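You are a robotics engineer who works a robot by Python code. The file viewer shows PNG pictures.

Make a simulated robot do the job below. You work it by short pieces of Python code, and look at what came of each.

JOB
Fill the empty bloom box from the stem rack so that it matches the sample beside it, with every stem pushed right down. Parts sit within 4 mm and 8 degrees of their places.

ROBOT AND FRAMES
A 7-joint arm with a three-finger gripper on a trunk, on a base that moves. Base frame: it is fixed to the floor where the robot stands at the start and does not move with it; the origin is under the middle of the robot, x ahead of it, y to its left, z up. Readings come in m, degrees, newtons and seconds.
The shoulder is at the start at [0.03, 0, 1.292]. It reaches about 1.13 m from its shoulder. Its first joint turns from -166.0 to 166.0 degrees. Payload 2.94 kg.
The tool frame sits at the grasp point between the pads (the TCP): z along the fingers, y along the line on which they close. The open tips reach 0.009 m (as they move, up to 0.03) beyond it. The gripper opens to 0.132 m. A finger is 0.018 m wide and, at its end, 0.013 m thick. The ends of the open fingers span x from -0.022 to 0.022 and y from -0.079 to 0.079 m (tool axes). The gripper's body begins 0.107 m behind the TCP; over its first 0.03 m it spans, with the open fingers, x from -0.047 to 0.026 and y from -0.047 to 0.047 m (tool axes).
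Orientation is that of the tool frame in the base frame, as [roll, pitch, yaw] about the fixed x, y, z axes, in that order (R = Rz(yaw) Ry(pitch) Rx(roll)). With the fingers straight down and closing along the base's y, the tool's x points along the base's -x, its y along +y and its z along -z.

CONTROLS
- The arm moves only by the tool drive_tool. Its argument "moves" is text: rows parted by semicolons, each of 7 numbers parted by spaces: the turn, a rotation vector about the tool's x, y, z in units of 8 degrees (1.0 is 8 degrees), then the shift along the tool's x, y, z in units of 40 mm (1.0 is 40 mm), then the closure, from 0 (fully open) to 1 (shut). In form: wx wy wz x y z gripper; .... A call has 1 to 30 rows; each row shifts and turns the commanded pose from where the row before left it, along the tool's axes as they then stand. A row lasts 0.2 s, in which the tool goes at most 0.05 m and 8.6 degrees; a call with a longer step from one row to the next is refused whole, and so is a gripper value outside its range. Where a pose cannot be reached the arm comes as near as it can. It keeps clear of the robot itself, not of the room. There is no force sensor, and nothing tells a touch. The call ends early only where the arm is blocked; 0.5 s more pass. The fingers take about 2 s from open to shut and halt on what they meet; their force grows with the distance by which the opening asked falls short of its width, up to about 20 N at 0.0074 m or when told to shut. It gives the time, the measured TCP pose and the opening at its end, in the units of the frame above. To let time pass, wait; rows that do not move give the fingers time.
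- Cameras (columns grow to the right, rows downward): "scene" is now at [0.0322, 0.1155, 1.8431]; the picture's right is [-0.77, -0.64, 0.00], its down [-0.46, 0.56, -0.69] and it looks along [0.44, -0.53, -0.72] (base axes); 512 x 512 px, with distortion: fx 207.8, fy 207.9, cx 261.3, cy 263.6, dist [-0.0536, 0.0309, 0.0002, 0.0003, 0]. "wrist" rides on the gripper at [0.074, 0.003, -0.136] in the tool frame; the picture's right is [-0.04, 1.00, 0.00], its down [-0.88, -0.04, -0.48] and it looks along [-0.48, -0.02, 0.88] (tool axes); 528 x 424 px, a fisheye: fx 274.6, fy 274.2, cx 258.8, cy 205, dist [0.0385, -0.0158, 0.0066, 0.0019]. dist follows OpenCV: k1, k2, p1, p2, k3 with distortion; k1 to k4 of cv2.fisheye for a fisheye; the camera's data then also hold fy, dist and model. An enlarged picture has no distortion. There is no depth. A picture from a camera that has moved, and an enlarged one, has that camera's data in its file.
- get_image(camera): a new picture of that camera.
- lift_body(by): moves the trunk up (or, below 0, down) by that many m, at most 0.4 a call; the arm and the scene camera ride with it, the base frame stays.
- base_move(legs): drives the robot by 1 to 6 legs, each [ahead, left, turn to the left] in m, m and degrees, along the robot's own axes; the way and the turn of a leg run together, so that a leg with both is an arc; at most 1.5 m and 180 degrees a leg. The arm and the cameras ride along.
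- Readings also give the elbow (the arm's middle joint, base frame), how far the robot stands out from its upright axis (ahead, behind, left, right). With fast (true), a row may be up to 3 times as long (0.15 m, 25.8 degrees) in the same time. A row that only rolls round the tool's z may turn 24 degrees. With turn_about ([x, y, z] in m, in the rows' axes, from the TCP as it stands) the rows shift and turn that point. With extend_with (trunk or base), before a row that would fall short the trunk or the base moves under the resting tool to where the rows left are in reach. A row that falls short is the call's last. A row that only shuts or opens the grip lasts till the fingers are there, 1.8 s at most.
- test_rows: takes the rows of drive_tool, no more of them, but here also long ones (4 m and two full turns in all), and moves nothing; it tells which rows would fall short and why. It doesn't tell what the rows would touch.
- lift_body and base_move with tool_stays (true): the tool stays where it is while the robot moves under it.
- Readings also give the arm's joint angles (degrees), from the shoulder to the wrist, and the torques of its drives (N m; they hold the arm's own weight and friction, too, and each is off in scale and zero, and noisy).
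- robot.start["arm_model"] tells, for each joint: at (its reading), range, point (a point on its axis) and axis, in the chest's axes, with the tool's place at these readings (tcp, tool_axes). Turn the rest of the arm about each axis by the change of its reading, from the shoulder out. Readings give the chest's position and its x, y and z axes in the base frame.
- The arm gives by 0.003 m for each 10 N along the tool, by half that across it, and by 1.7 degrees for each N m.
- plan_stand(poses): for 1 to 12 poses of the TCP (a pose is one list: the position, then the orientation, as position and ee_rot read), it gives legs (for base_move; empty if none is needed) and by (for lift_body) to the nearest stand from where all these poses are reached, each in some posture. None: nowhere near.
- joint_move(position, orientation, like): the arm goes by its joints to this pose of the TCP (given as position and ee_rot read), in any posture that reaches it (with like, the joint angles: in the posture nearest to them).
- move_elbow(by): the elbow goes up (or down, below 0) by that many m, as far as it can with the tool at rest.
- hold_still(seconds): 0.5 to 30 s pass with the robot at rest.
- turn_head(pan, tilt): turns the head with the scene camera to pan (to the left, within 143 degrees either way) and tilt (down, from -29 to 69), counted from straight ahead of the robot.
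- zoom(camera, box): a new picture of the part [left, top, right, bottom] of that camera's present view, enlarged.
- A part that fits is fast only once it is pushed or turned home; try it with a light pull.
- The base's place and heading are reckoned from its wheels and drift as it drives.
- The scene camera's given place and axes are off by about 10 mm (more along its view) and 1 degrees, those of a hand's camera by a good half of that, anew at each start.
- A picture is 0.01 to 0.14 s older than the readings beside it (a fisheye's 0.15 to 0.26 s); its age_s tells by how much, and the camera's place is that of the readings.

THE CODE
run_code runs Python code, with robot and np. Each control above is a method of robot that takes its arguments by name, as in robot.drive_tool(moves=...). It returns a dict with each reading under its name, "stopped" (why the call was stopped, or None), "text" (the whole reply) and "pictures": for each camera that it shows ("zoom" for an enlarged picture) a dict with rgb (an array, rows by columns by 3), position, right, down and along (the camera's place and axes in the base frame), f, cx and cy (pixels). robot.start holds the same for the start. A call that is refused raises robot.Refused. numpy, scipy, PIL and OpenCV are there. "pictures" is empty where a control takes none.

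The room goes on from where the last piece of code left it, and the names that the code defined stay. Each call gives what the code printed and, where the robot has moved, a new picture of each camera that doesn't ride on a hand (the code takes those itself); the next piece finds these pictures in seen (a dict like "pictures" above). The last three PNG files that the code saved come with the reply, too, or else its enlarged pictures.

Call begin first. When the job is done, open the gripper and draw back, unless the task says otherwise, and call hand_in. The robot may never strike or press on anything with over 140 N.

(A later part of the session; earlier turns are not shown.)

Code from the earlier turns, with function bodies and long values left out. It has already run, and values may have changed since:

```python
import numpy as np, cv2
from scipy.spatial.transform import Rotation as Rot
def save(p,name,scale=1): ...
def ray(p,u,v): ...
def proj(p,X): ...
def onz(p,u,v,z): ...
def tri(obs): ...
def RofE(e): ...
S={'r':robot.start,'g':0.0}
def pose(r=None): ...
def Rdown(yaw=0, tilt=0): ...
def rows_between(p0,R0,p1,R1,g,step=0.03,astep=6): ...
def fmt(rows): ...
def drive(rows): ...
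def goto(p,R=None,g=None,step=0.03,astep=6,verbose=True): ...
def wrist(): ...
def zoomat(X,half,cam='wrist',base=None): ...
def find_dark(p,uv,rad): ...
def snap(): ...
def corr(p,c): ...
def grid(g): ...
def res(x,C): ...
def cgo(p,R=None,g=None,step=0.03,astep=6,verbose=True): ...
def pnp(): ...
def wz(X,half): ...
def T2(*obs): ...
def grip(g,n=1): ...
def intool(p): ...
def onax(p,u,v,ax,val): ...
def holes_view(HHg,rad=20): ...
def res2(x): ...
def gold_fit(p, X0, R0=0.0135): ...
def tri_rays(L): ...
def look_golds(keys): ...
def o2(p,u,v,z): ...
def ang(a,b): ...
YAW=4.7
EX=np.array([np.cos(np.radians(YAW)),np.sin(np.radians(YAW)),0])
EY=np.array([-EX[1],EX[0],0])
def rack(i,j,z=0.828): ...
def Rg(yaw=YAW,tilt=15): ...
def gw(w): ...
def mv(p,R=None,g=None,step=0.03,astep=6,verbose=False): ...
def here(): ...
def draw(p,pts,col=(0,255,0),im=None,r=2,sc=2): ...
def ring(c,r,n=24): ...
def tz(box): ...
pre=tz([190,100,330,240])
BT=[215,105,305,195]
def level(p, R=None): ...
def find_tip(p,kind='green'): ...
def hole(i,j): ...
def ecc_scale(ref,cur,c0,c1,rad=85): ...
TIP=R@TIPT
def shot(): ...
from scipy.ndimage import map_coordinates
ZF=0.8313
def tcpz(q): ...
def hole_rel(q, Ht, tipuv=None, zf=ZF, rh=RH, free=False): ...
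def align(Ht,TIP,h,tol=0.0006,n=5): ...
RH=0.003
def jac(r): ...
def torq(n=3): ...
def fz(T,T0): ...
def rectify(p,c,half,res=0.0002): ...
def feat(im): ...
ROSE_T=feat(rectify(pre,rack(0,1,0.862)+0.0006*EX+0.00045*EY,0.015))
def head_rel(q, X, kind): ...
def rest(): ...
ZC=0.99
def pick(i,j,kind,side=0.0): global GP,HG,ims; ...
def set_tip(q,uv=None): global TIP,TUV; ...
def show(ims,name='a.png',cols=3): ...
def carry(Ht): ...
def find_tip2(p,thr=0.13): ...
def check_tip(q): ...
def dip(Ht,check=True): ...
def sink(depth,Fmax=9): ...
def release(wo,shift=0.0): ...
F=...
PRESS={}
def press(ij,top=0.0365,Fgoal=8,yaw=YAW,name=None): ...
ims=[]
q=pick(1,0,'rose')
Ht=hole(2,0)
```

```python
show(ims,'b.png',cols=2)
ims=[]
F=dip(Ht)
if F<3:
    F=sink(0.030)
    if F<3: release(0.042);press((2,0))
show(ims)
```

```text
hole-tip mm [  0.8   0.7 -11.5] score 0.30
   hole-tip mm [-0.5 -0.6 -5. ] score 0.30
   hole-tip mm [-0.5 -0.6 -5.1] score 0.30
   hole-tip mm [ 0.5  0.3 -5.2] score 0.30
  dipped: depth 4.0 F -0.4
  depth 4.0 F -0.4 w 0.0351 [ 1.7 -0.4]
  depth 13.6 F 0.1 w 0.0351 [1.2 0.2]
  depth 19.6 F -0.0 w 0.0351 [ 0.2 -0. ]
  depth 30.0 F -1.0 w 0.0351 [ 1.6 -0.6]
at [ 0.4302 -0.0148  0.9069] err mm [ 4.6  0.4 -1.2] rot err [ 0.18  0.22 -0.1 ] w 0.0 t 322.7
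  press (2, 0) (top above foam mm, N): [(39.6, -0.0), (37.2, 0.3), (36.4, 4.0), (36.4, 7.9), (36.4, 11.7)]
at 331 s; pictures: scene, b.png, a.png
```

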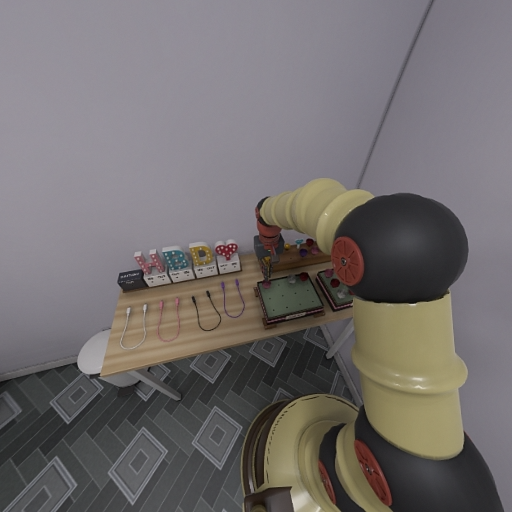

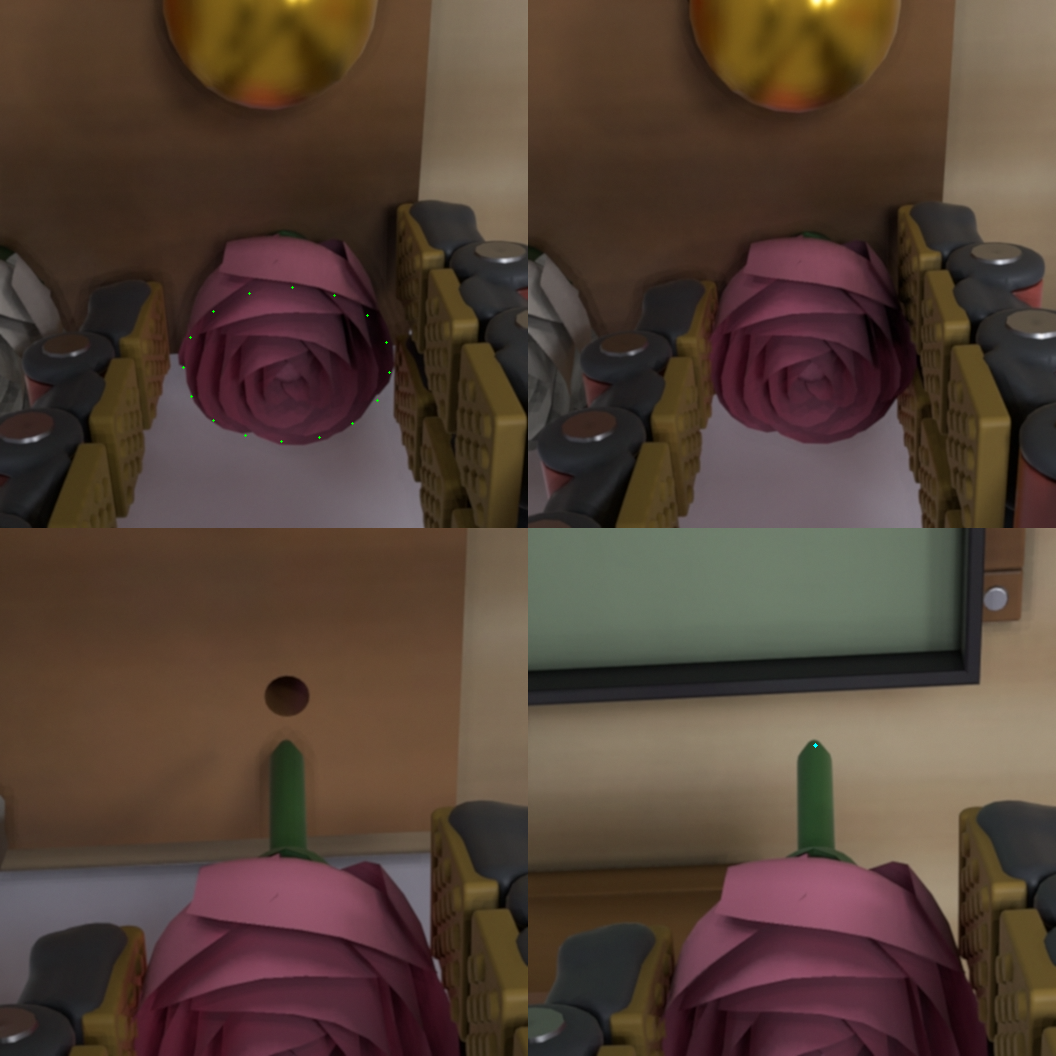

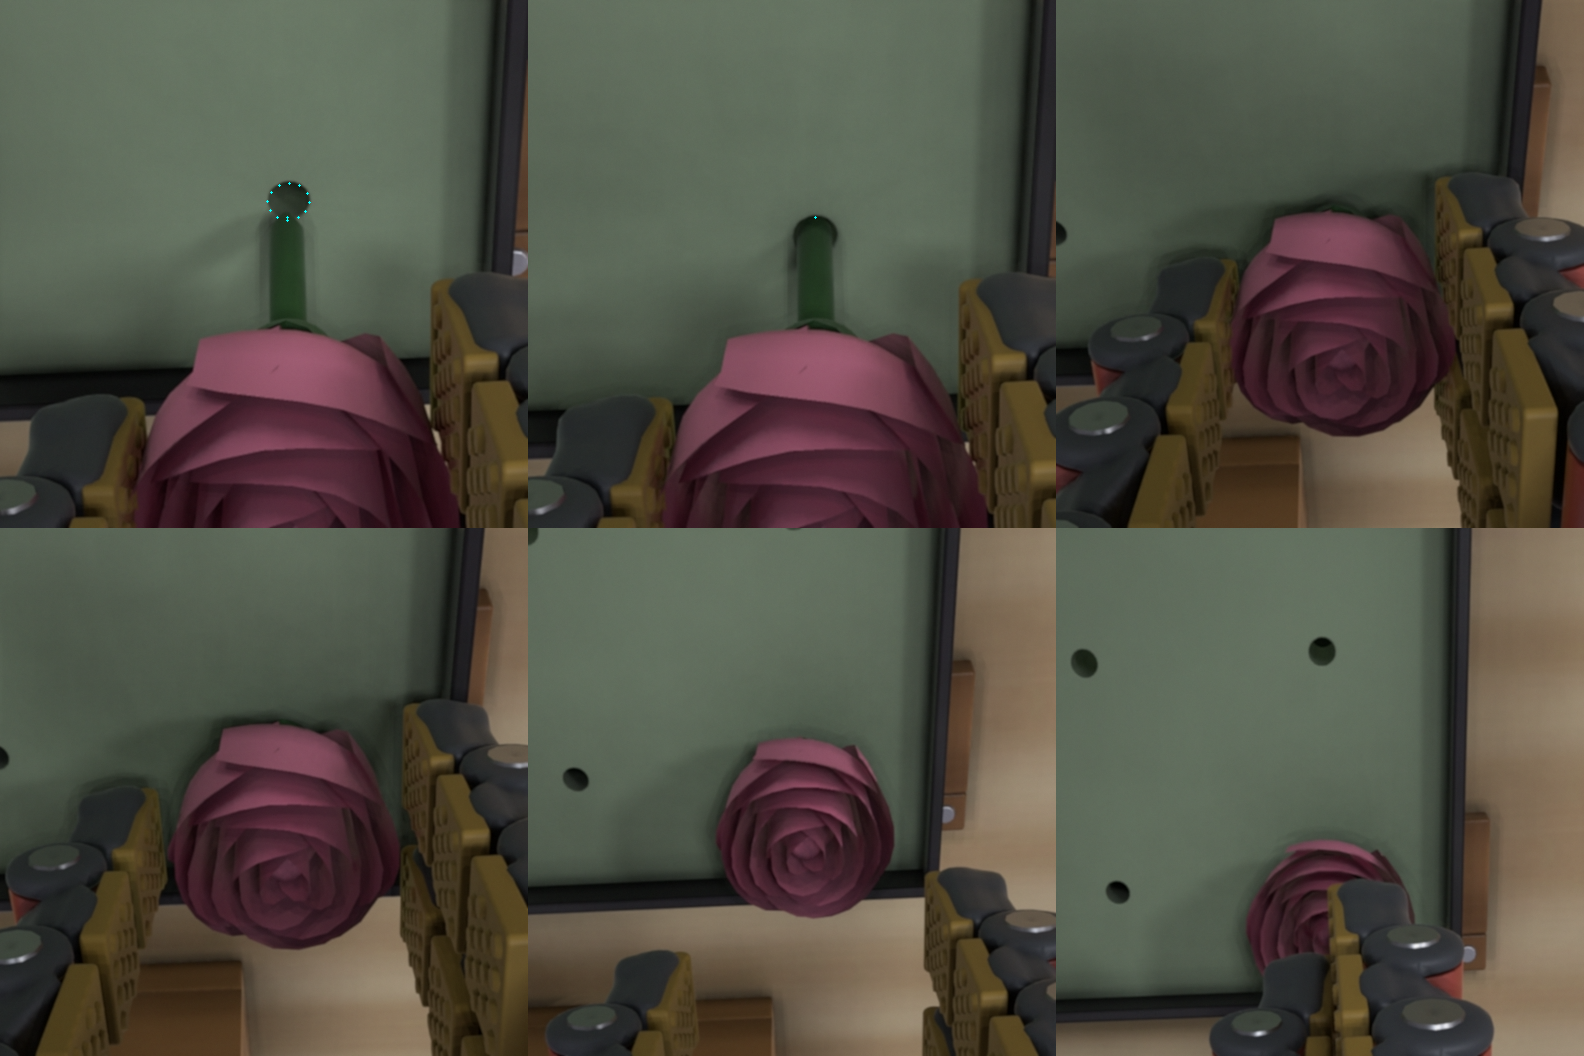

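```python
def RH_(lean=0,tilt=12): return Rot.from_euler('z',YAW,degrees=True).as_matrix()@Rot.from_euler('y',-lean,degrees=True).as_matrix()@Rg(-90,tilt)
mv(here()+[0,0,0.03]); XH=rack(1,3)
mv([0.53,-0.20,0.97],Rg(YAW,0),g=gw(0.02))
for lean in (0,3):
    r=mv([0.56,-0.21,0.95],RH_(lean)); rest(); r=S['r']
    print(lean,r['position'],r['stands out'],r['robot x, y, heading'],'ahead of TCP',r['stands out'][0]+r['robot x, y, heading'][0]-r['position'][0],r['joint angles'])
save(zoomat(here()+[0,0,0.1],60,cam='scene'),'s.png',2); save(wrist(),'a.png',2)
```

```text
0 [0.5608, -0.2117, 0.9491] [0.76, 0.295, 0.274, 0.27] [-0.1537, -0.0768, 0.3] ahead of TCP 0.045500000000000096 [6.8, 25.2, 19.2, 68.5, -12.9, 65.2, 83.8]
3 [0.5597, -0.2108, 0.9488] [0.752, 0.295, 0.274, 0.27] [-0.1537, -0.0768, 0.3] ahead of TCP 0.03860000000000008 [7.1, 22.6, 20.6, 71.1, -12.5, 60.8, 84.4]
at 340 s; pictures: scene, s.png, a.png
```

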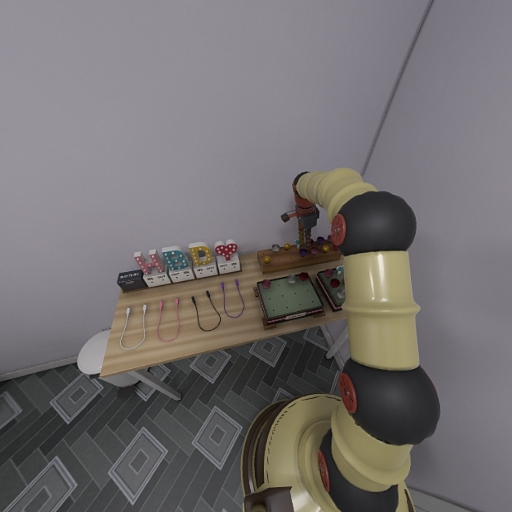

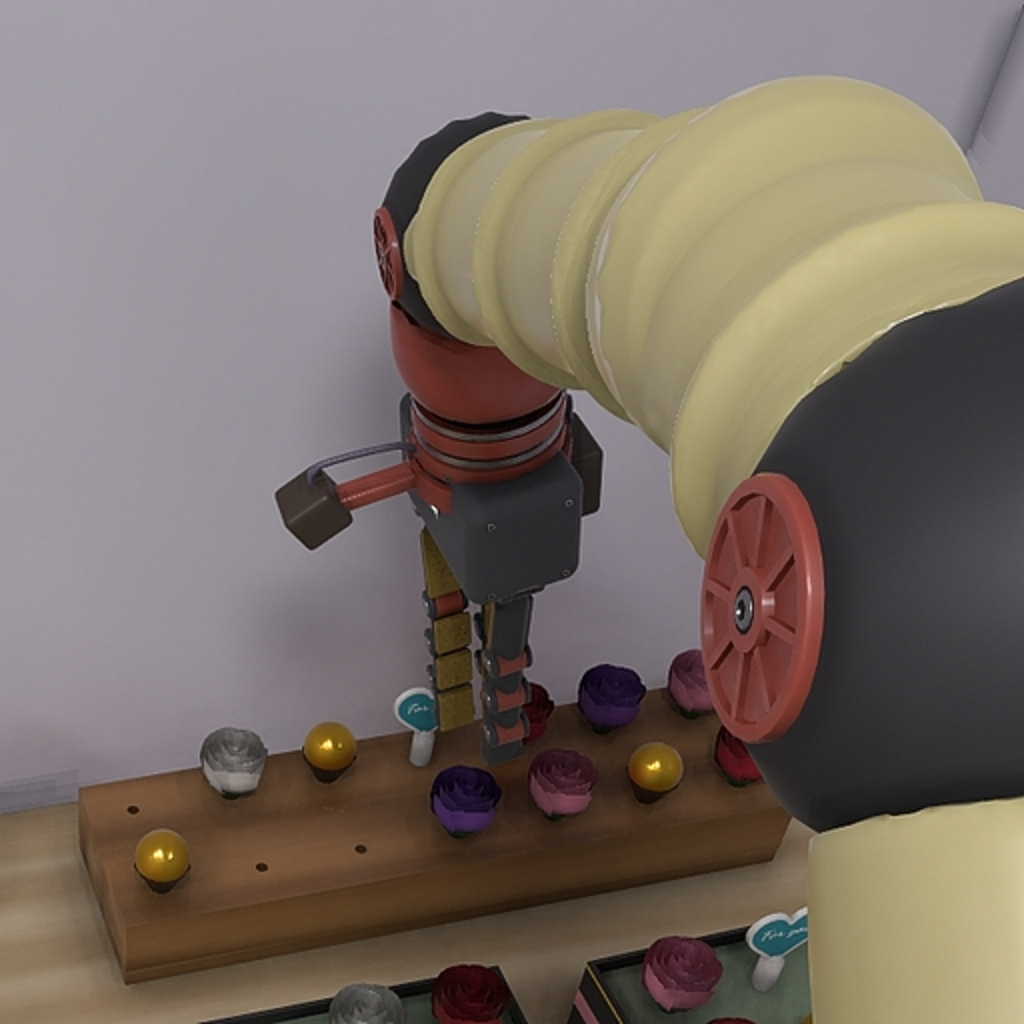

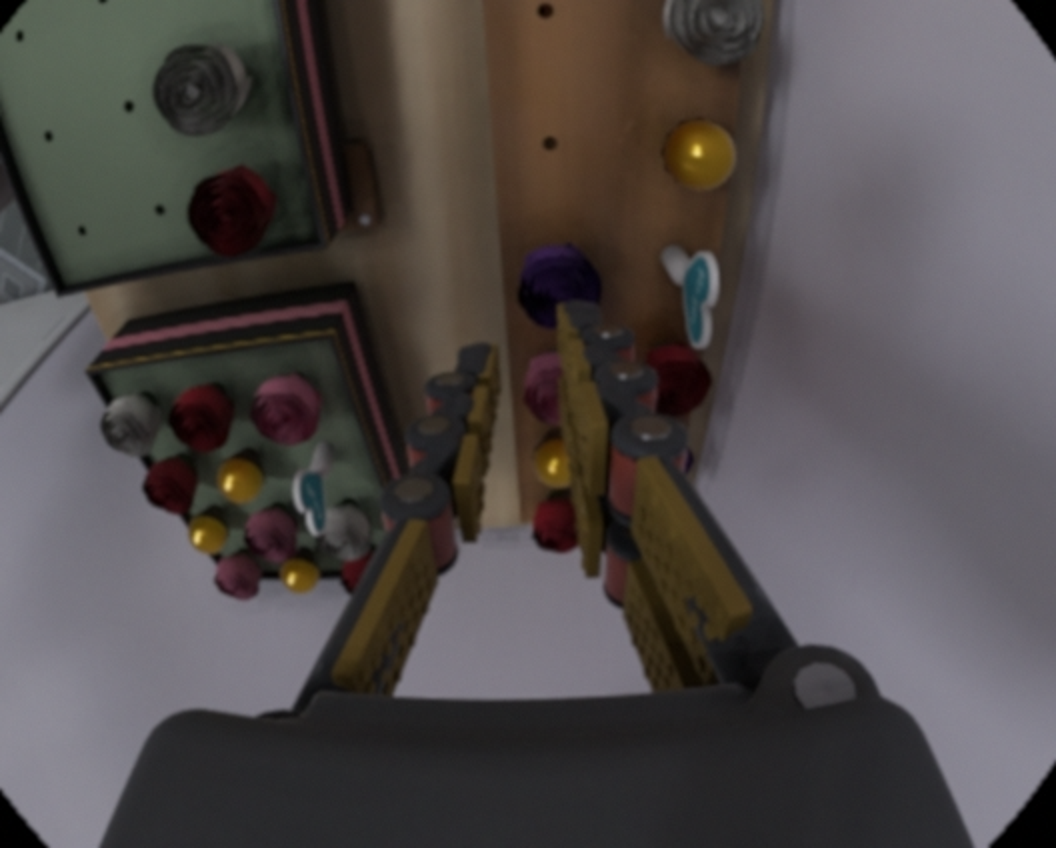

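```python
R=RH_(1.5);GP=R@np.array([0,0,0.019]);PG=rack(1,3,0.870)-GP
mv(PG+[0,0,0.04]-0.03*EX,R,step=0.015);T0=torq(2)
mv(PG+[0,0,0.04]-0.006*EX,step=0.008);print(torq(2)-T0)
mv(PG+[0,0,0.04],step=0.008,verbose=True);print(torq(2)-T0,S['r']['stands out'])
q=tz(BT)
pts=[rack(1,3,z)+EY*y for y,z in [(0.0225,0.876),(-0.0225,0.876),(0.01,0.888),(-0.01,0.888),(0,0.8815),(0,0.828)]]
save(draw(q,pts,(255,0,0)),'a.png')
```

```text
[ 0.005 -1.42  -0.575 -0.355 -0.025  0.025 -0.025]
at [ 0.6404 -0.2102  0.9292] err [1.2 0.7 0.6] w 0.0202
[ 0.04  -1.76  -0.605 -0.28   0.     0.005 -0.01 ] [0.835, 0.295, 0.274, 0.27]
at 347 s; pictures: scene, a.png
```

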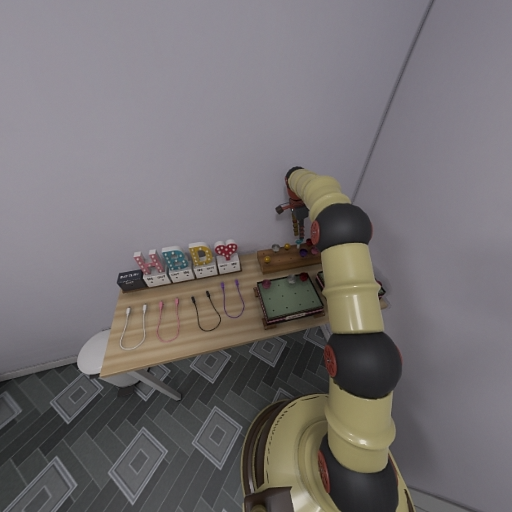

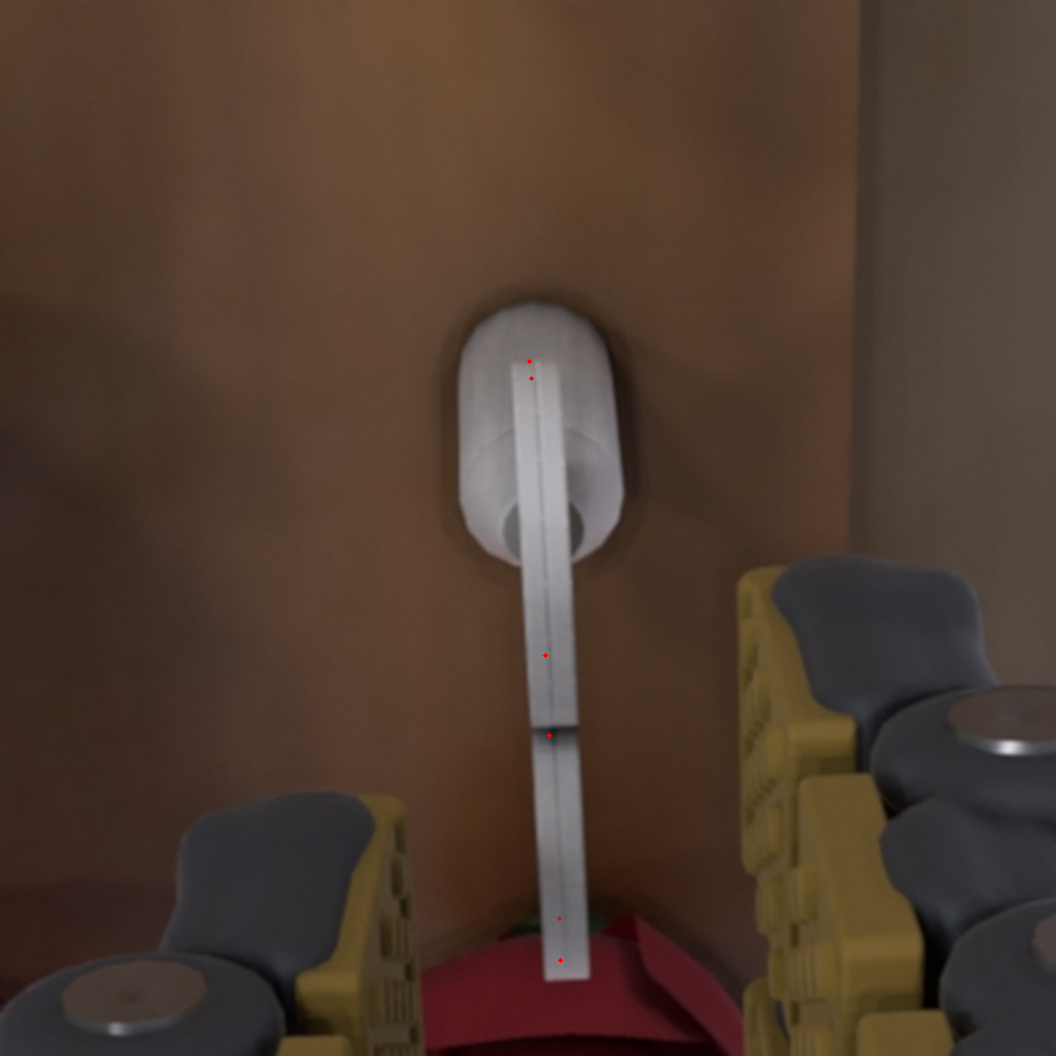

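```python
mv(PG,step=0.012,verbose=True);print(torq(1)-T0)
def plate_y(q):
    # lateral (tool y) place of the plate's near edge
    T=intool(q);ys=np.arange(-0.008,0.008,0.0001);P=np.array([[0.020,y,0.019] for y in ys]);uv=proj(T,P)
    v=map_coordinates(q['rgb'][...,2].astype(float),[uv[:,1],uv[:,0]],order=1);m=v>(v.max()+np.median(v))/2
    return ys[m].mean(),m.sum()*0.1
for k in range(3):
    q=tz([205,110,315,220]);y,wd=plate_y(q);ez=PG[2]-tcpz(q);print('plate y %.1f width %.1f ez %.1f'%(y*1e3,wd,ez*1e3))
    if abs(y-0.0003)<0.0007 and abs(ez)<0.0012: break
    cgo(S['cp']+R[:,1]*(y-0.0003)*0.8+[0,0,ez],verbose=False);rest()
ims=[q['rgb']];zg=tcpz(q)
grip(1.0);rest();q=tz([205,110,315,220]);ims.append(q['rgb']);print(S['r']['width']);S['zg']=0.5*(zg+tcpz(q))
up=Rot.from_euler('z',YAW,degrees=True).apply(Rot.from_euler('y',-1.5,degrees=True).apply([0,0,1]))
cgo(S['cp']+up*0.024,step=0.008,verbose=False);rest();ims.append(tz(BT)['rgb'])
cgo(S['cp']+up*0.024,step=0.008,verbose=False);rest();q=tz(BT);ims.append(q['rgb']);print(S['r']['width'])
show(ims,cols=2)
```

```text
at [ 0.6401 -0.21    0.89  ] err [0.9 0.9 1.4] w 0.0202
[ 0.135 -2.625 -0.47  -0.125 -0.005  0.005 -0.03 ]
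plate y -2.3 width 6.6 ez -1.3
plate y -0.6 width 6.4 ez 0.5
plate y 0.0 width 6.4 ez 0.1
0.0031
0.0031
at 356 s; pictures: scene, a.png
```

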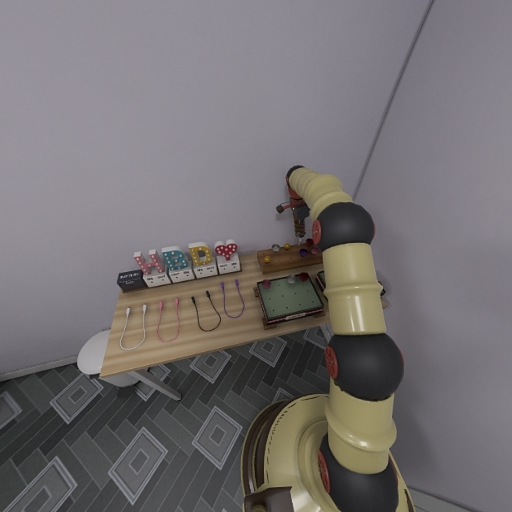

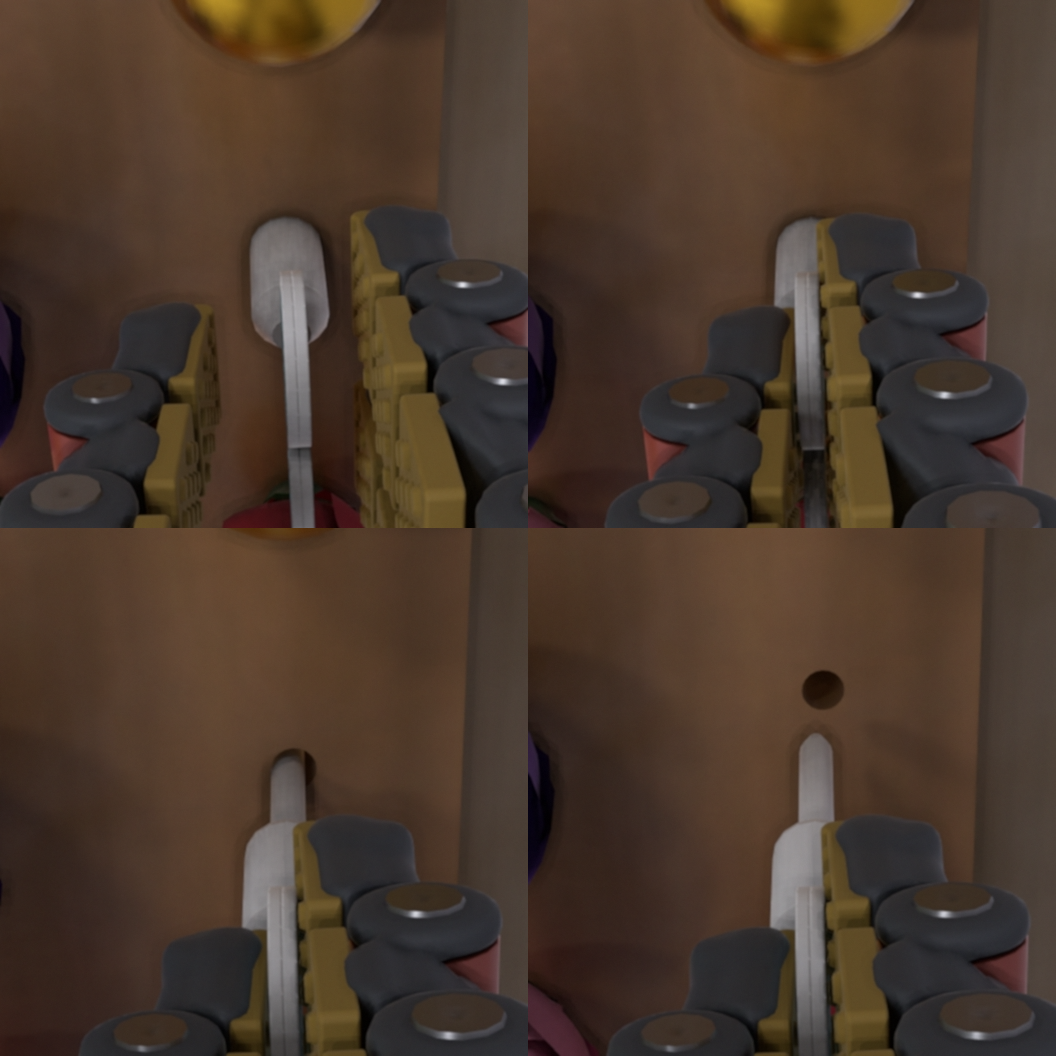

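```python
def find_tipw(p):
    b=cv2.GaussianBlur(p['rgb'].astype(float),(0,0),1.0);s_=(b[...,2]+1)/(b[...,1]+1)
    m=((s_>0.93)&(b[...,2]>85)).astype(np.uint8);m[:170]=0;m[290:]=0;m[:,:240]=0;m[:,335:]=0
    m=cv2.morphologyEx(m,cv2.MORPH_OPEN,np.ones((3,3)));n,lab,st,cen=cv2.connectedComponentsWithStats(m)
    i=max(range(1,n),key=lambda i:st[i][4]);ys,xs=np.nonzero(lab==i);y0=ys.min();return np.array([xs[ys<y0+20].mean(),y0+3.])
set_tip(q,find_tipw(q));TIPT=S['cR'].T@TIP;print(TIPT*1e3)
h=here();mv(h+[0,0,0.04]-0.01*EX,step=0.012);mv(here()-0.05*EX+[0,0,0.025],step=0.015)
R=RH_(0);TIP=R@TIPT;GP=R@np.array([0,0,0.019]);print('tip rel grasp',(TIP-GP)@EX*1e3,(TIP-GP)@EY*1e3)
Ht=hole(2,1);P=Ht-TIP;mv([P[0],P[1],1.0],R,step=0.015);rest();ims=[];q=tz(BT);print(find_tipw(q));ims.append(q['rgb'])
for hh in (0.03,0.012):
    mv(P+[0,0,hh],step=0.012);rest();q=tz(BT);print(find_tipw(q))
ims.append(q['rgb'])
q,e,hr=align(Ht,TIP,0.005,tol=0.0007);ims.append(draw(level(q),ring(hr,RH,12)+[TIP],(0,255,255),r=1,sc=1));show(ims)
```

```text
tip px [287.2526 211.    ] rel grasp mm [  2.7  -2.3 -74.2]
[13.134   0.7198 92.0616]
tip rel grasp 0.7197821802117612 -2.343386364105123
[285.6848 209.    ]
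[284.7196 210.    ]
[281.8911 211.    ]
   hole-tip mm [  1.7  -3.8 -12.2] score 0.30
   hole-tip mm [-0.3  1.1 -3.7] score 0.30
   hole-tip mm [-0.8 -0.4 -6. ] score 0.30
at [ 0.4302 -0.0663  0.927 ] err mm [ 1.1 -1.1 -4. ] rot err [0.19 0.11 0.18] w 0.0031 t 369.2
   hole-tip mm [-0.2 -0.1 -3.3] score 0.30
   hole-tip mm [ 0.2  0.6 -5.3] score 0.30
at 371 s; pictures: scene, a.png
```

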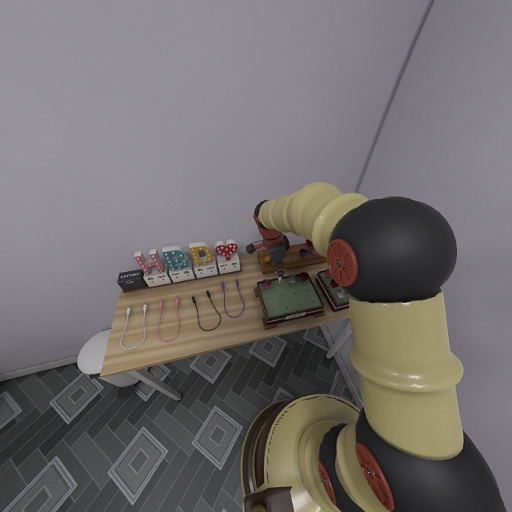

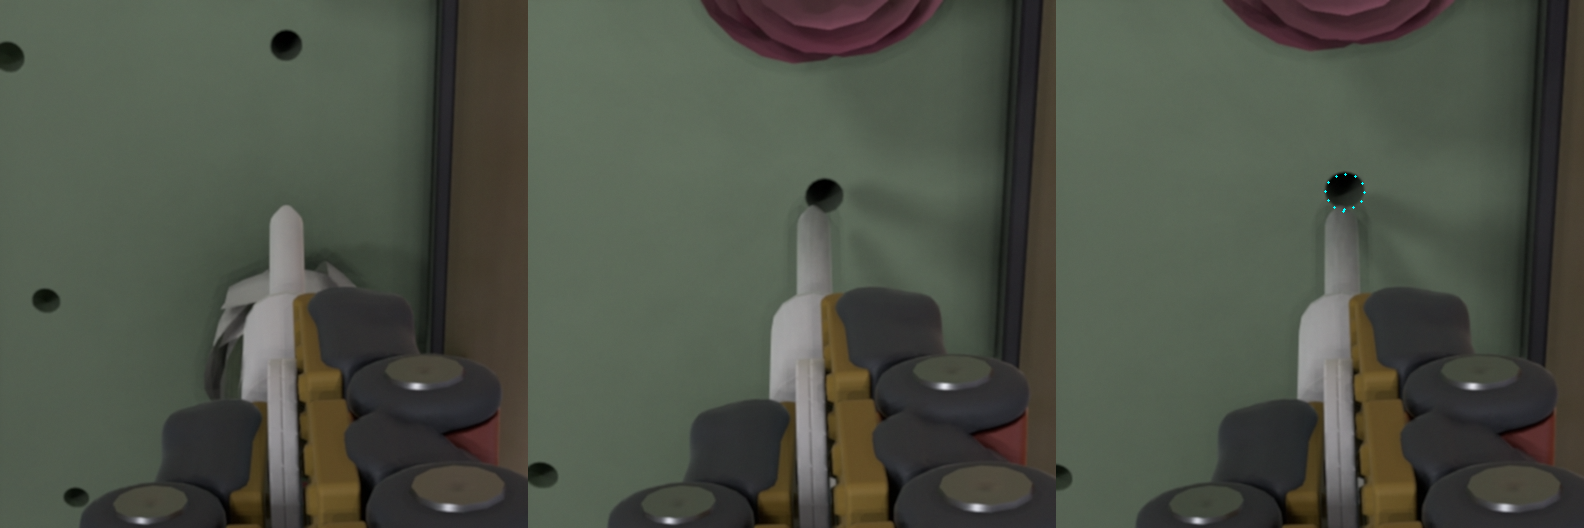

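```python
ims=[];S['free']=False;S['T0']=torq(2)
cgo(S['cp']+e+[0,0,-0.004],verbose=False);F=fz(torq(1),S['T0']);q=tz(BT);ims.append(q['rgb']);print(F)
if F<3:
    F=sink(0.029)
    for k in range(7):
        if F>7: break
        cgo(S['cp']+[0,0,-0.002],verbose=False);F=fz(torq(1),S['T0']);q=tz([195,110,325,240]);print('depth %.1f F %.1f'%((ZF-tcpz(q)-TIP[2])*1e3,F))
    ims.append(q['rgb'])
ims.append(zoomat(Ht+[0,0,0.02],42,cam='scene')['rgb']);show(ims,cols=2)
```

```text
-0.17230484853414899
  depth 3.8 F -0.2 w 0.0031 [ 1.3 -2.7]
  depth 11.9 F -0.5 w 0.0031 [ 2.3 -2.5]
  depth 21.8 F -0.1 w 0.0031 [ 0.8 -1.9]
  depth 28.8 F -0.0 w 0.0031 [ 0.3 -2.2]
depth 30.3 F 0.2
depth 33.2 F -0.4
depth 33.8 F -0.4
depth 33.9 F 3.1
depth 34.7 F 7.9
at 381 s; pictures: scene, a.png
```

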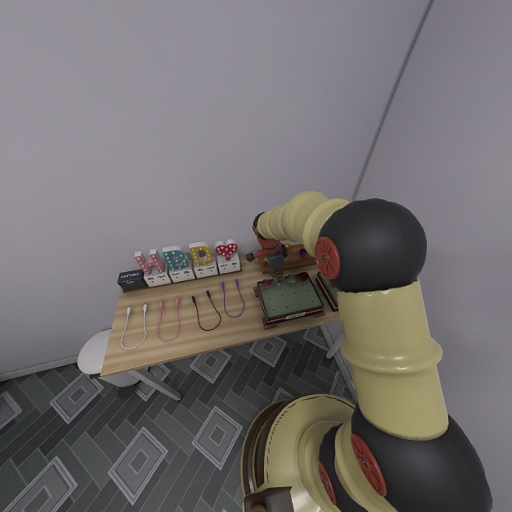

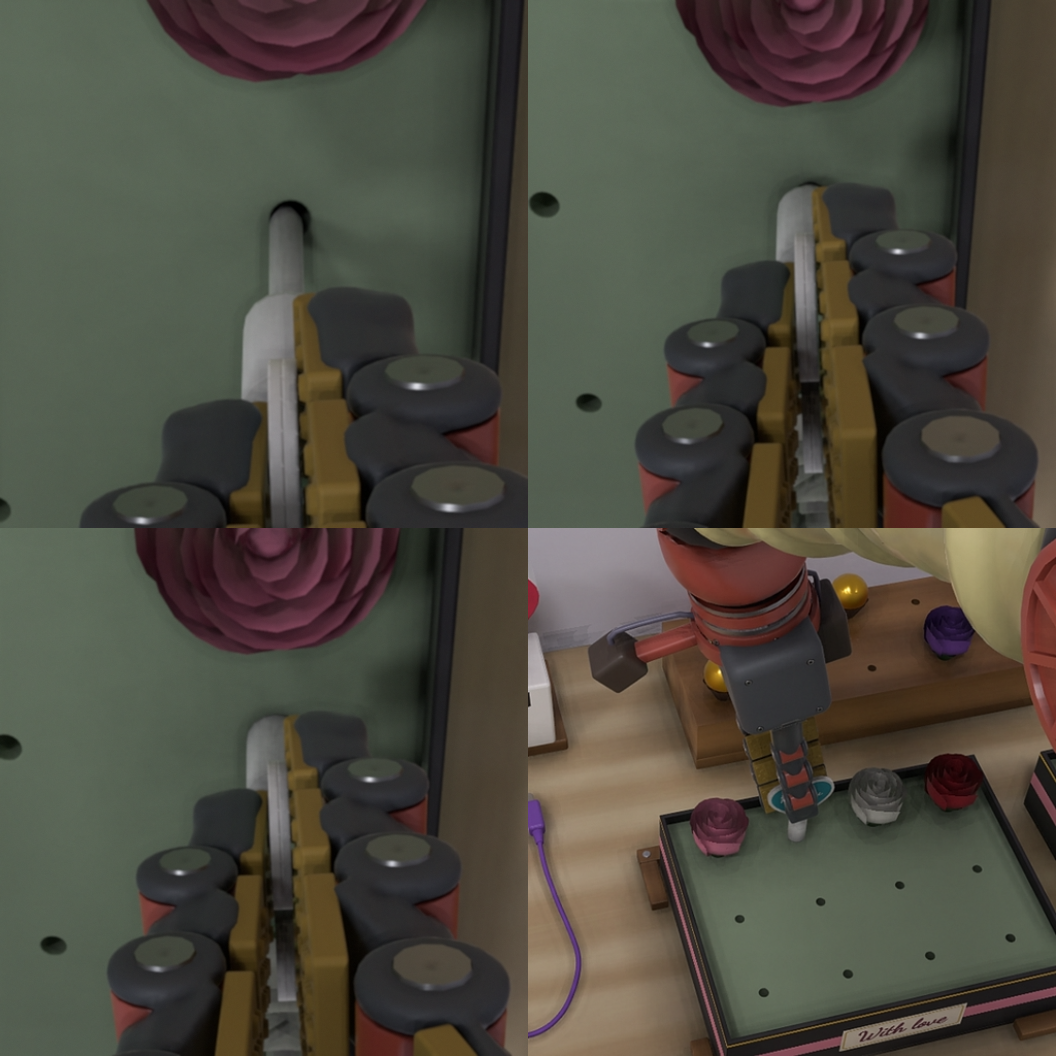

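```python
cgo(S['cp']+[0,0,0.002],verbose=False);grip(gw(0.02));rest()
cgo(S['cp']+[0,0,0.06],step=0.012,verbose=False);S['free']=True;rest()
q=tz(BT);pts=[Ht+[0,0,z-0.828]+EY*y for y,z in [(0.0225,0.876),(-0.0225,0.876),(0.01,0.888),(-0.01,0.888),(0,0.8815),(0,0.828)]]
q=tz([205,65,315,175]);save(draw(q,pts,(255,0,0)),'b.png')
mv(here()+[0,0,0.02]);mv([0.50,-0.06,0.97],Rg())
q=pick(0,0,'gold');show(ims)
```

```text
at [ 0.5607 -0.0504  0.9039] err mm [ 1.5 -4.8 -2. ] rot err [-0.32  0.37  0.12] w 0.04 t 393.3
  pick dz 0.032 e mm [  1.6   3.  -32.8] score 0.65
  pick dz 0.016 e mm [ -0.2  -0.6 -14.9] score 0.81
  pick dz 0.0 e mm [ 0.1 -1.8  0.9] score 1.17
  pick dz 0.0 e mm [ 0.1 -0.7 -0.2] score 1.01
  width 0.0283
at 401 s; pictures: scene, b.png, a.png
```

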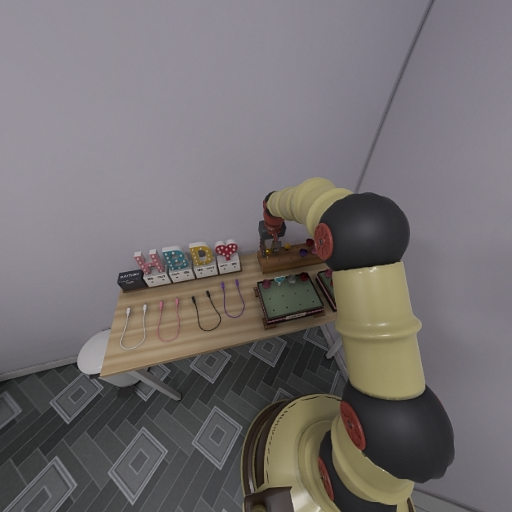

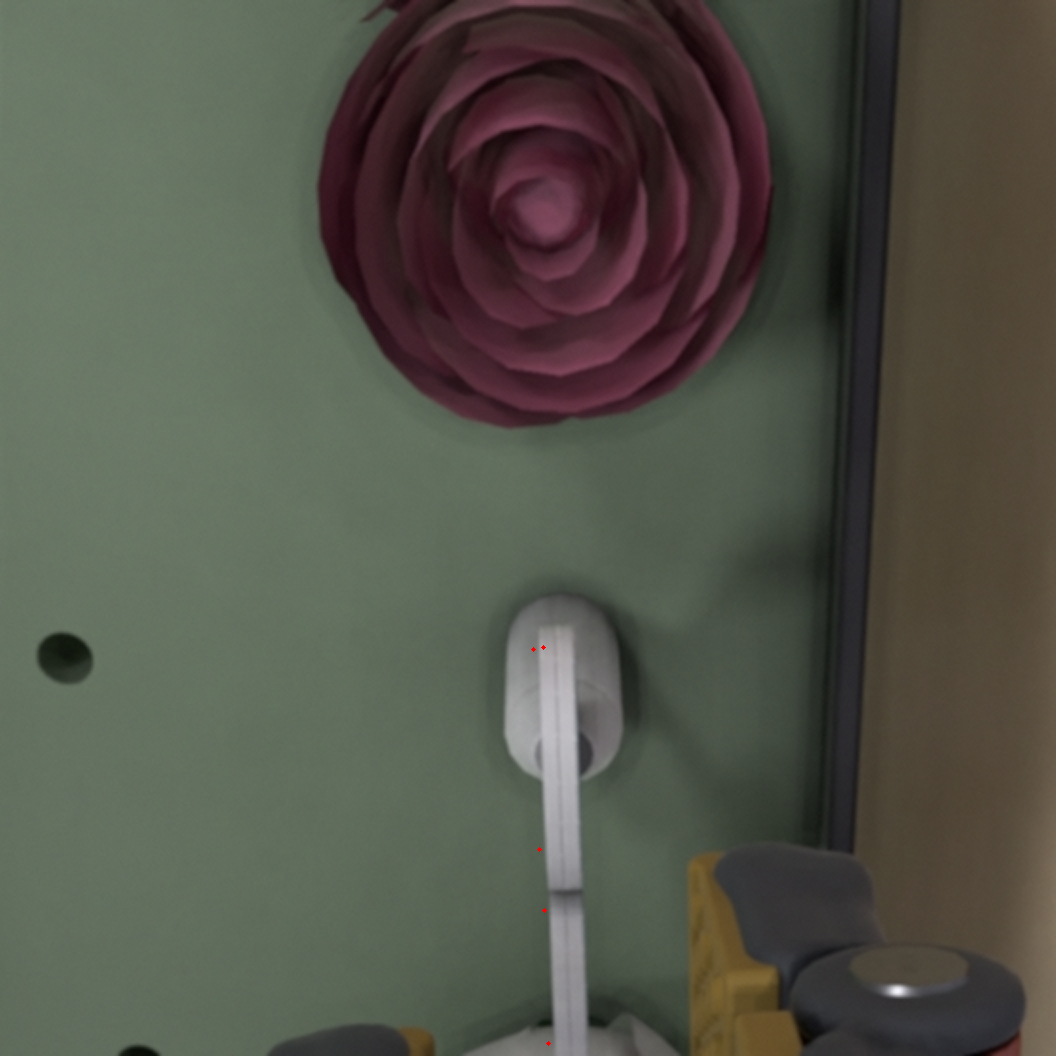

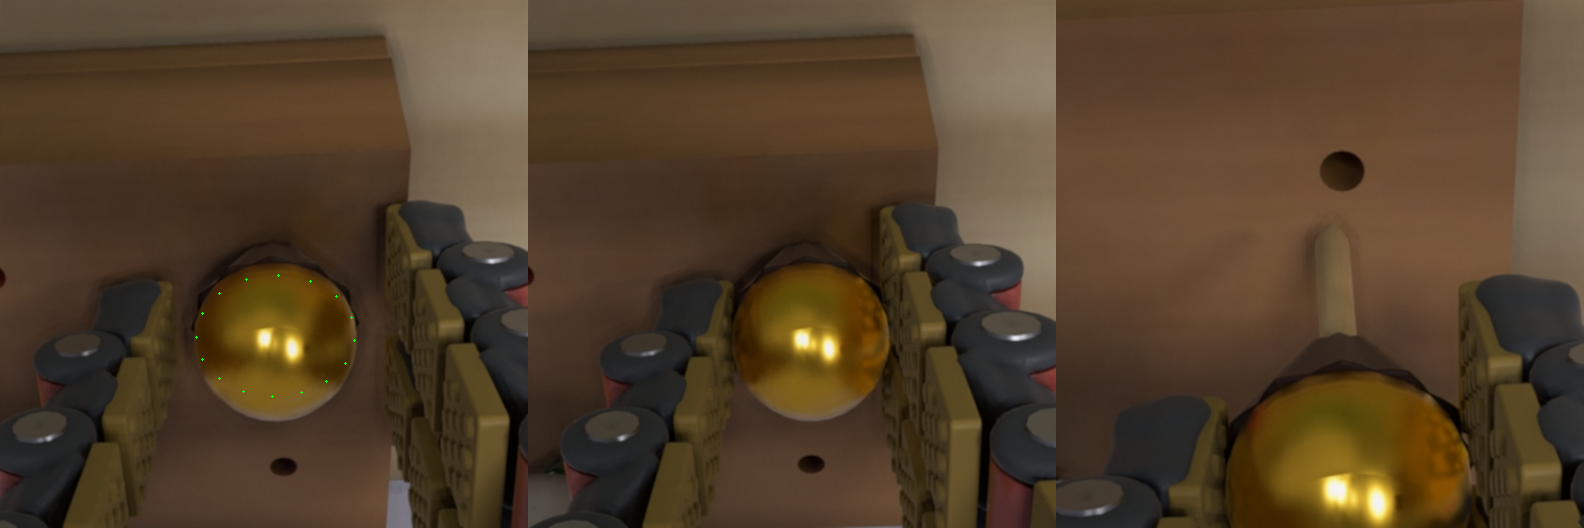

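```python
def find_tipt(p):
    b=cv2.GaussianBlur(p['rgb'].astype(float),(0,0),1.0);s_=(b[...,0]+1)/(b[...,1]+1)
    m=((s_>1.0)&(s_<1.33)).astype(np.uint8);m[:190]=0;m[300:]=0;m[:,:235]=0;m[:,335:]=0
    m=cv2.morphologyEx(m,cv2.MORPH_OPEN,np.ones((3,3)));n,lab,st,cen=cv2.connectedComponentsWithStats(m)
    if n<2: return np.array([0,0.])
    i=max(range(1,n),key=lambda i:st[i][4]);ys,xs=np.nonzero(lab==i);y0=ys.min();return np.array([xs[ys<y0+20].mean(),y0+3.])
KIND='gold'
def check_tip(q):
    t=find_tipt(q) if KIND=='gold' else find_tip2(q)
    if np.linalg.norm(t-TUV)>8: save(q,'b.png',2); raise RuntimeError('tip moved %s %s'%(t,TUV))
def set_tip(q,uv=None):
    global TIP,TUV
    TUV=find_tip(q)[0] if uv is None else np.array(uv,float)
    TIP=onz(level(q),*TUV,0.828-0.0332-S['zg']);print('  tip px',TUV,'rel grasp mm',np.round([(TIP-GP)@EX*1e3,(TIP-GP)@EY*1e3,(TIP-GP)[2]*1e3],1))
set_tip(q,find_tipt(q));Ht=hole(1,3);ims=[];carry(Ht)
F=dip(Ht)
if F<3: F=sink(0.029)
show(ims,cols=2)
```

```text
tip px [275.2542 226.    ] rel grasp mm [ -0.6  -1.  -57.8]
at [ 0.3855 -0.1813  0.9912] err mm [ 4.9 -1.9 -0.9] rot err [-0.32  0.37  0.12] w 0.0283 t 406.5
  width 0.0283
   hole-tip mm [  0.4  -1.8 -12.1] score 0.30
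   hole-tip mm [ 0.4  0.  -6. ] score 0.30
  dipped: depth 4.0 F 0.0
  depth 4.0 F 0.0 w 0.0283 [ 2.8 -2.3]
  depth 12.9 F -0.2 w 0.0283 [ 3.2 -2. ]
  depth 22.8 F -0.3 w 0.0283 [ 2.6 -0.8]
  depth 28.8 F -0.2 w 0.0283 [ 1.6 -1.7]
at 418 s; pictures: scene, a.png
```

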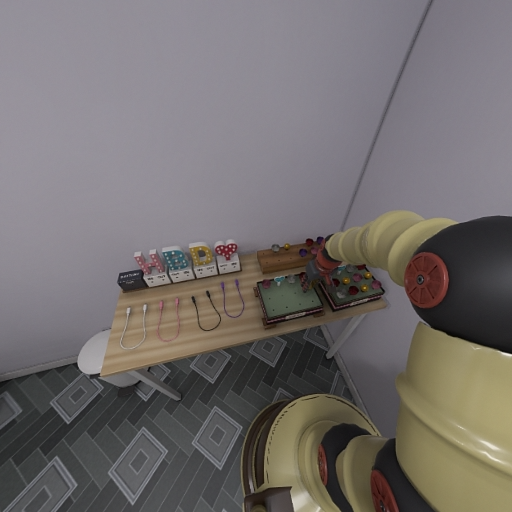

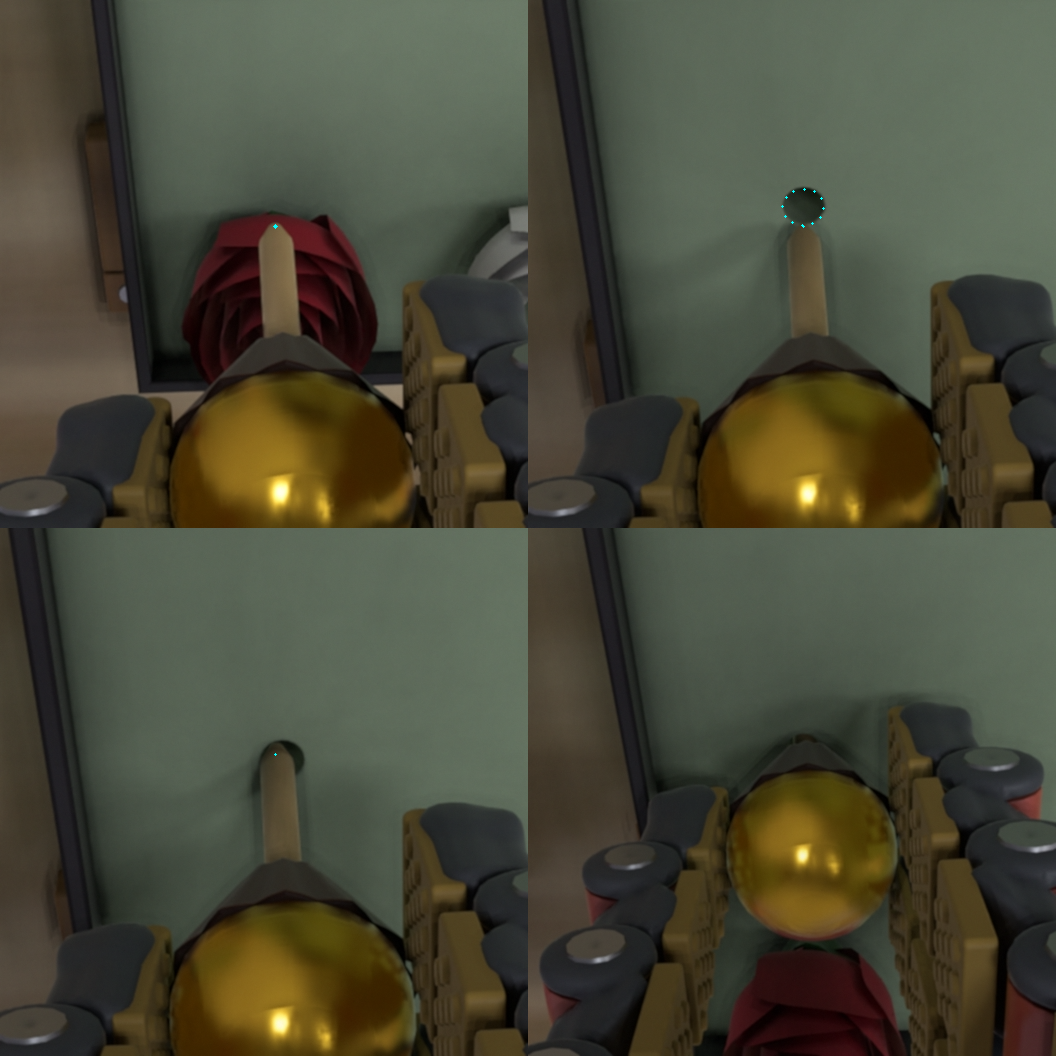

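```python
ims=[];release(0.036);press((1,3),top=0.0385);show(ims,'b.png')
def do(src,dst,kind,depth=0.029,shift=0.0):
    global KIND,Ht,ims
    KIND=kind;q=pick(*src,kind);set_tip(q,find_tipt(q) if kind=='gold' else None);ims=ims[1:]
    if abs((TIP-GP)[:2]).max()>0.005: show(ims); raise RuntimeError('stem is askew')
    Ht=hole(*dst);carry(Ht);ims.pop()
    F=dip(Ht);ims.pop(-2)
    if F<3: F=sink(depth,Fmax=4)
    if F>=3: show(ims); raise RuntimeError('resistance')
    release(0.041 if kind=='rose' else 0.036,shift);ims.pop(-2);press(dst,top=0.0365 if kind=='rose' else 0.0385);show(ims)
do((0,4),(1,2),'rose')
```

```text
at [ 0.3863 -0.1814  0.9161] err mm [ 5.4 -0.5 -1.2] rot err [-0.31  0.27  0.22] w 0.0356 t 420.2
at [ 0.3849 -0.1815  0.9365] err mm [ 4.  -0.6 -0.8] rot err [-0.32  0.37  0.22] w 0.0356 t 420.8
at [ 0.3888 -0.1807  0.9365] err mm [ 4.3 -0.7 -0.7] rot err [-0.32  0.18 -0.2 ] w 0.0356 t 422.6
  press (1, 3) (top above foam mm, N): [(41.0, 0.1), (39.2, 0.2), (37.0, 0.1), (35.6, 0.1), (34.3, 1.0), (33.7, 3.4), (33.1, 7.1), (33.2, 9.4)]
at [ 0.3896 -0.18    0.9313] err mm [ 5.9 -0.8 -1.4] rot err [-0.12  0.29 -0.2 ] w 0.0001 t 435.7
at [ 0.5817 -0.2781  0.9481] err mm [ 4.1 -1.5 -3.8] rot err [-0.1   0.09 -0.13] w 0.0439 t 439.5
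  pick dz 0.032 e mm [  1.7  -0.  -32. ] score 0.91
  pick dz 0.016 e mm [  0.6  -0.3 -15.3] score 0.86
  pick dz 0.0 e mm [ 0.1 -0.4 -0.9] score 0.77
  width 0.0352
  tip px [285.6625 214.    ] rel grasp mm [ -1.2   0.6 -61.1]
  width 0.0352
   hole-tip mm [  1.7  -0.5 -12.6] score 0.30
   hole-tip mm [-0.7  0.2 -3.5] score 0.30
at [ 0.3815 -0.1289  0.9147] err mm [ 4.7 -1.3 -2.7] rot err [-0.13  0.39 -0.33] w 0.0352 t 460.8
   hole-tip mm [-0.5 -0.4 -5.3] score 0.30
  dipped: depth 4.2 F 0.6
  depth 4.2 F 0.6 w 0.0352 [ 1.7 -0.9]
  depth 13.3 F -0.2 w 0.0352 [ 0.6 -1.7]
  depth 21.3 F -0.2 w 0.0352 [ 1.2 -2.1]
at [ 0.3815 -0.1294  0.8821] err mm [ 5.2 -1.4 -0.4] rot err [-0.04  0.5  -0.1 ] w 0.0352 t 466.5
  depth 28.2 F -0.3 w 0.0352 [ 2.9 -0.8]
at [ 0.3803 -0.1297  0.9353] err mm [ 4.  -1.7 -3.2] rot err [-0.29 -0.02 -0.18] w 0.0407 t 470.4
at [ 0.3833 -0.1291  0.9354] err mm [ 4.1 -2.7 -3.2] rot err [-0.22  0.28 -0.1 ] w 0.0407 t 472.3
at [ 0.3835 -0.1278  0.9006] err mm [ 4.8 -3.5 -2.2] rot err [-0.34  0.47 -0.1 ] w 0.0 t 476.2
  press (1, 2) (top above foam mm, N): [(40.0, 0.1), (38.7, -0.2), (37.3, 3.4), (37.3, 6.6), (37.3, 8.4)]
at [ 0.3838 -0.1253  0.937 ] err mm [ 5.1 -1.   0.2] rot err [-0.33  0.37 -0.1 ] w 0.0 t 482.8
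at 483 s; pictures: scene, b.png, a.png
```

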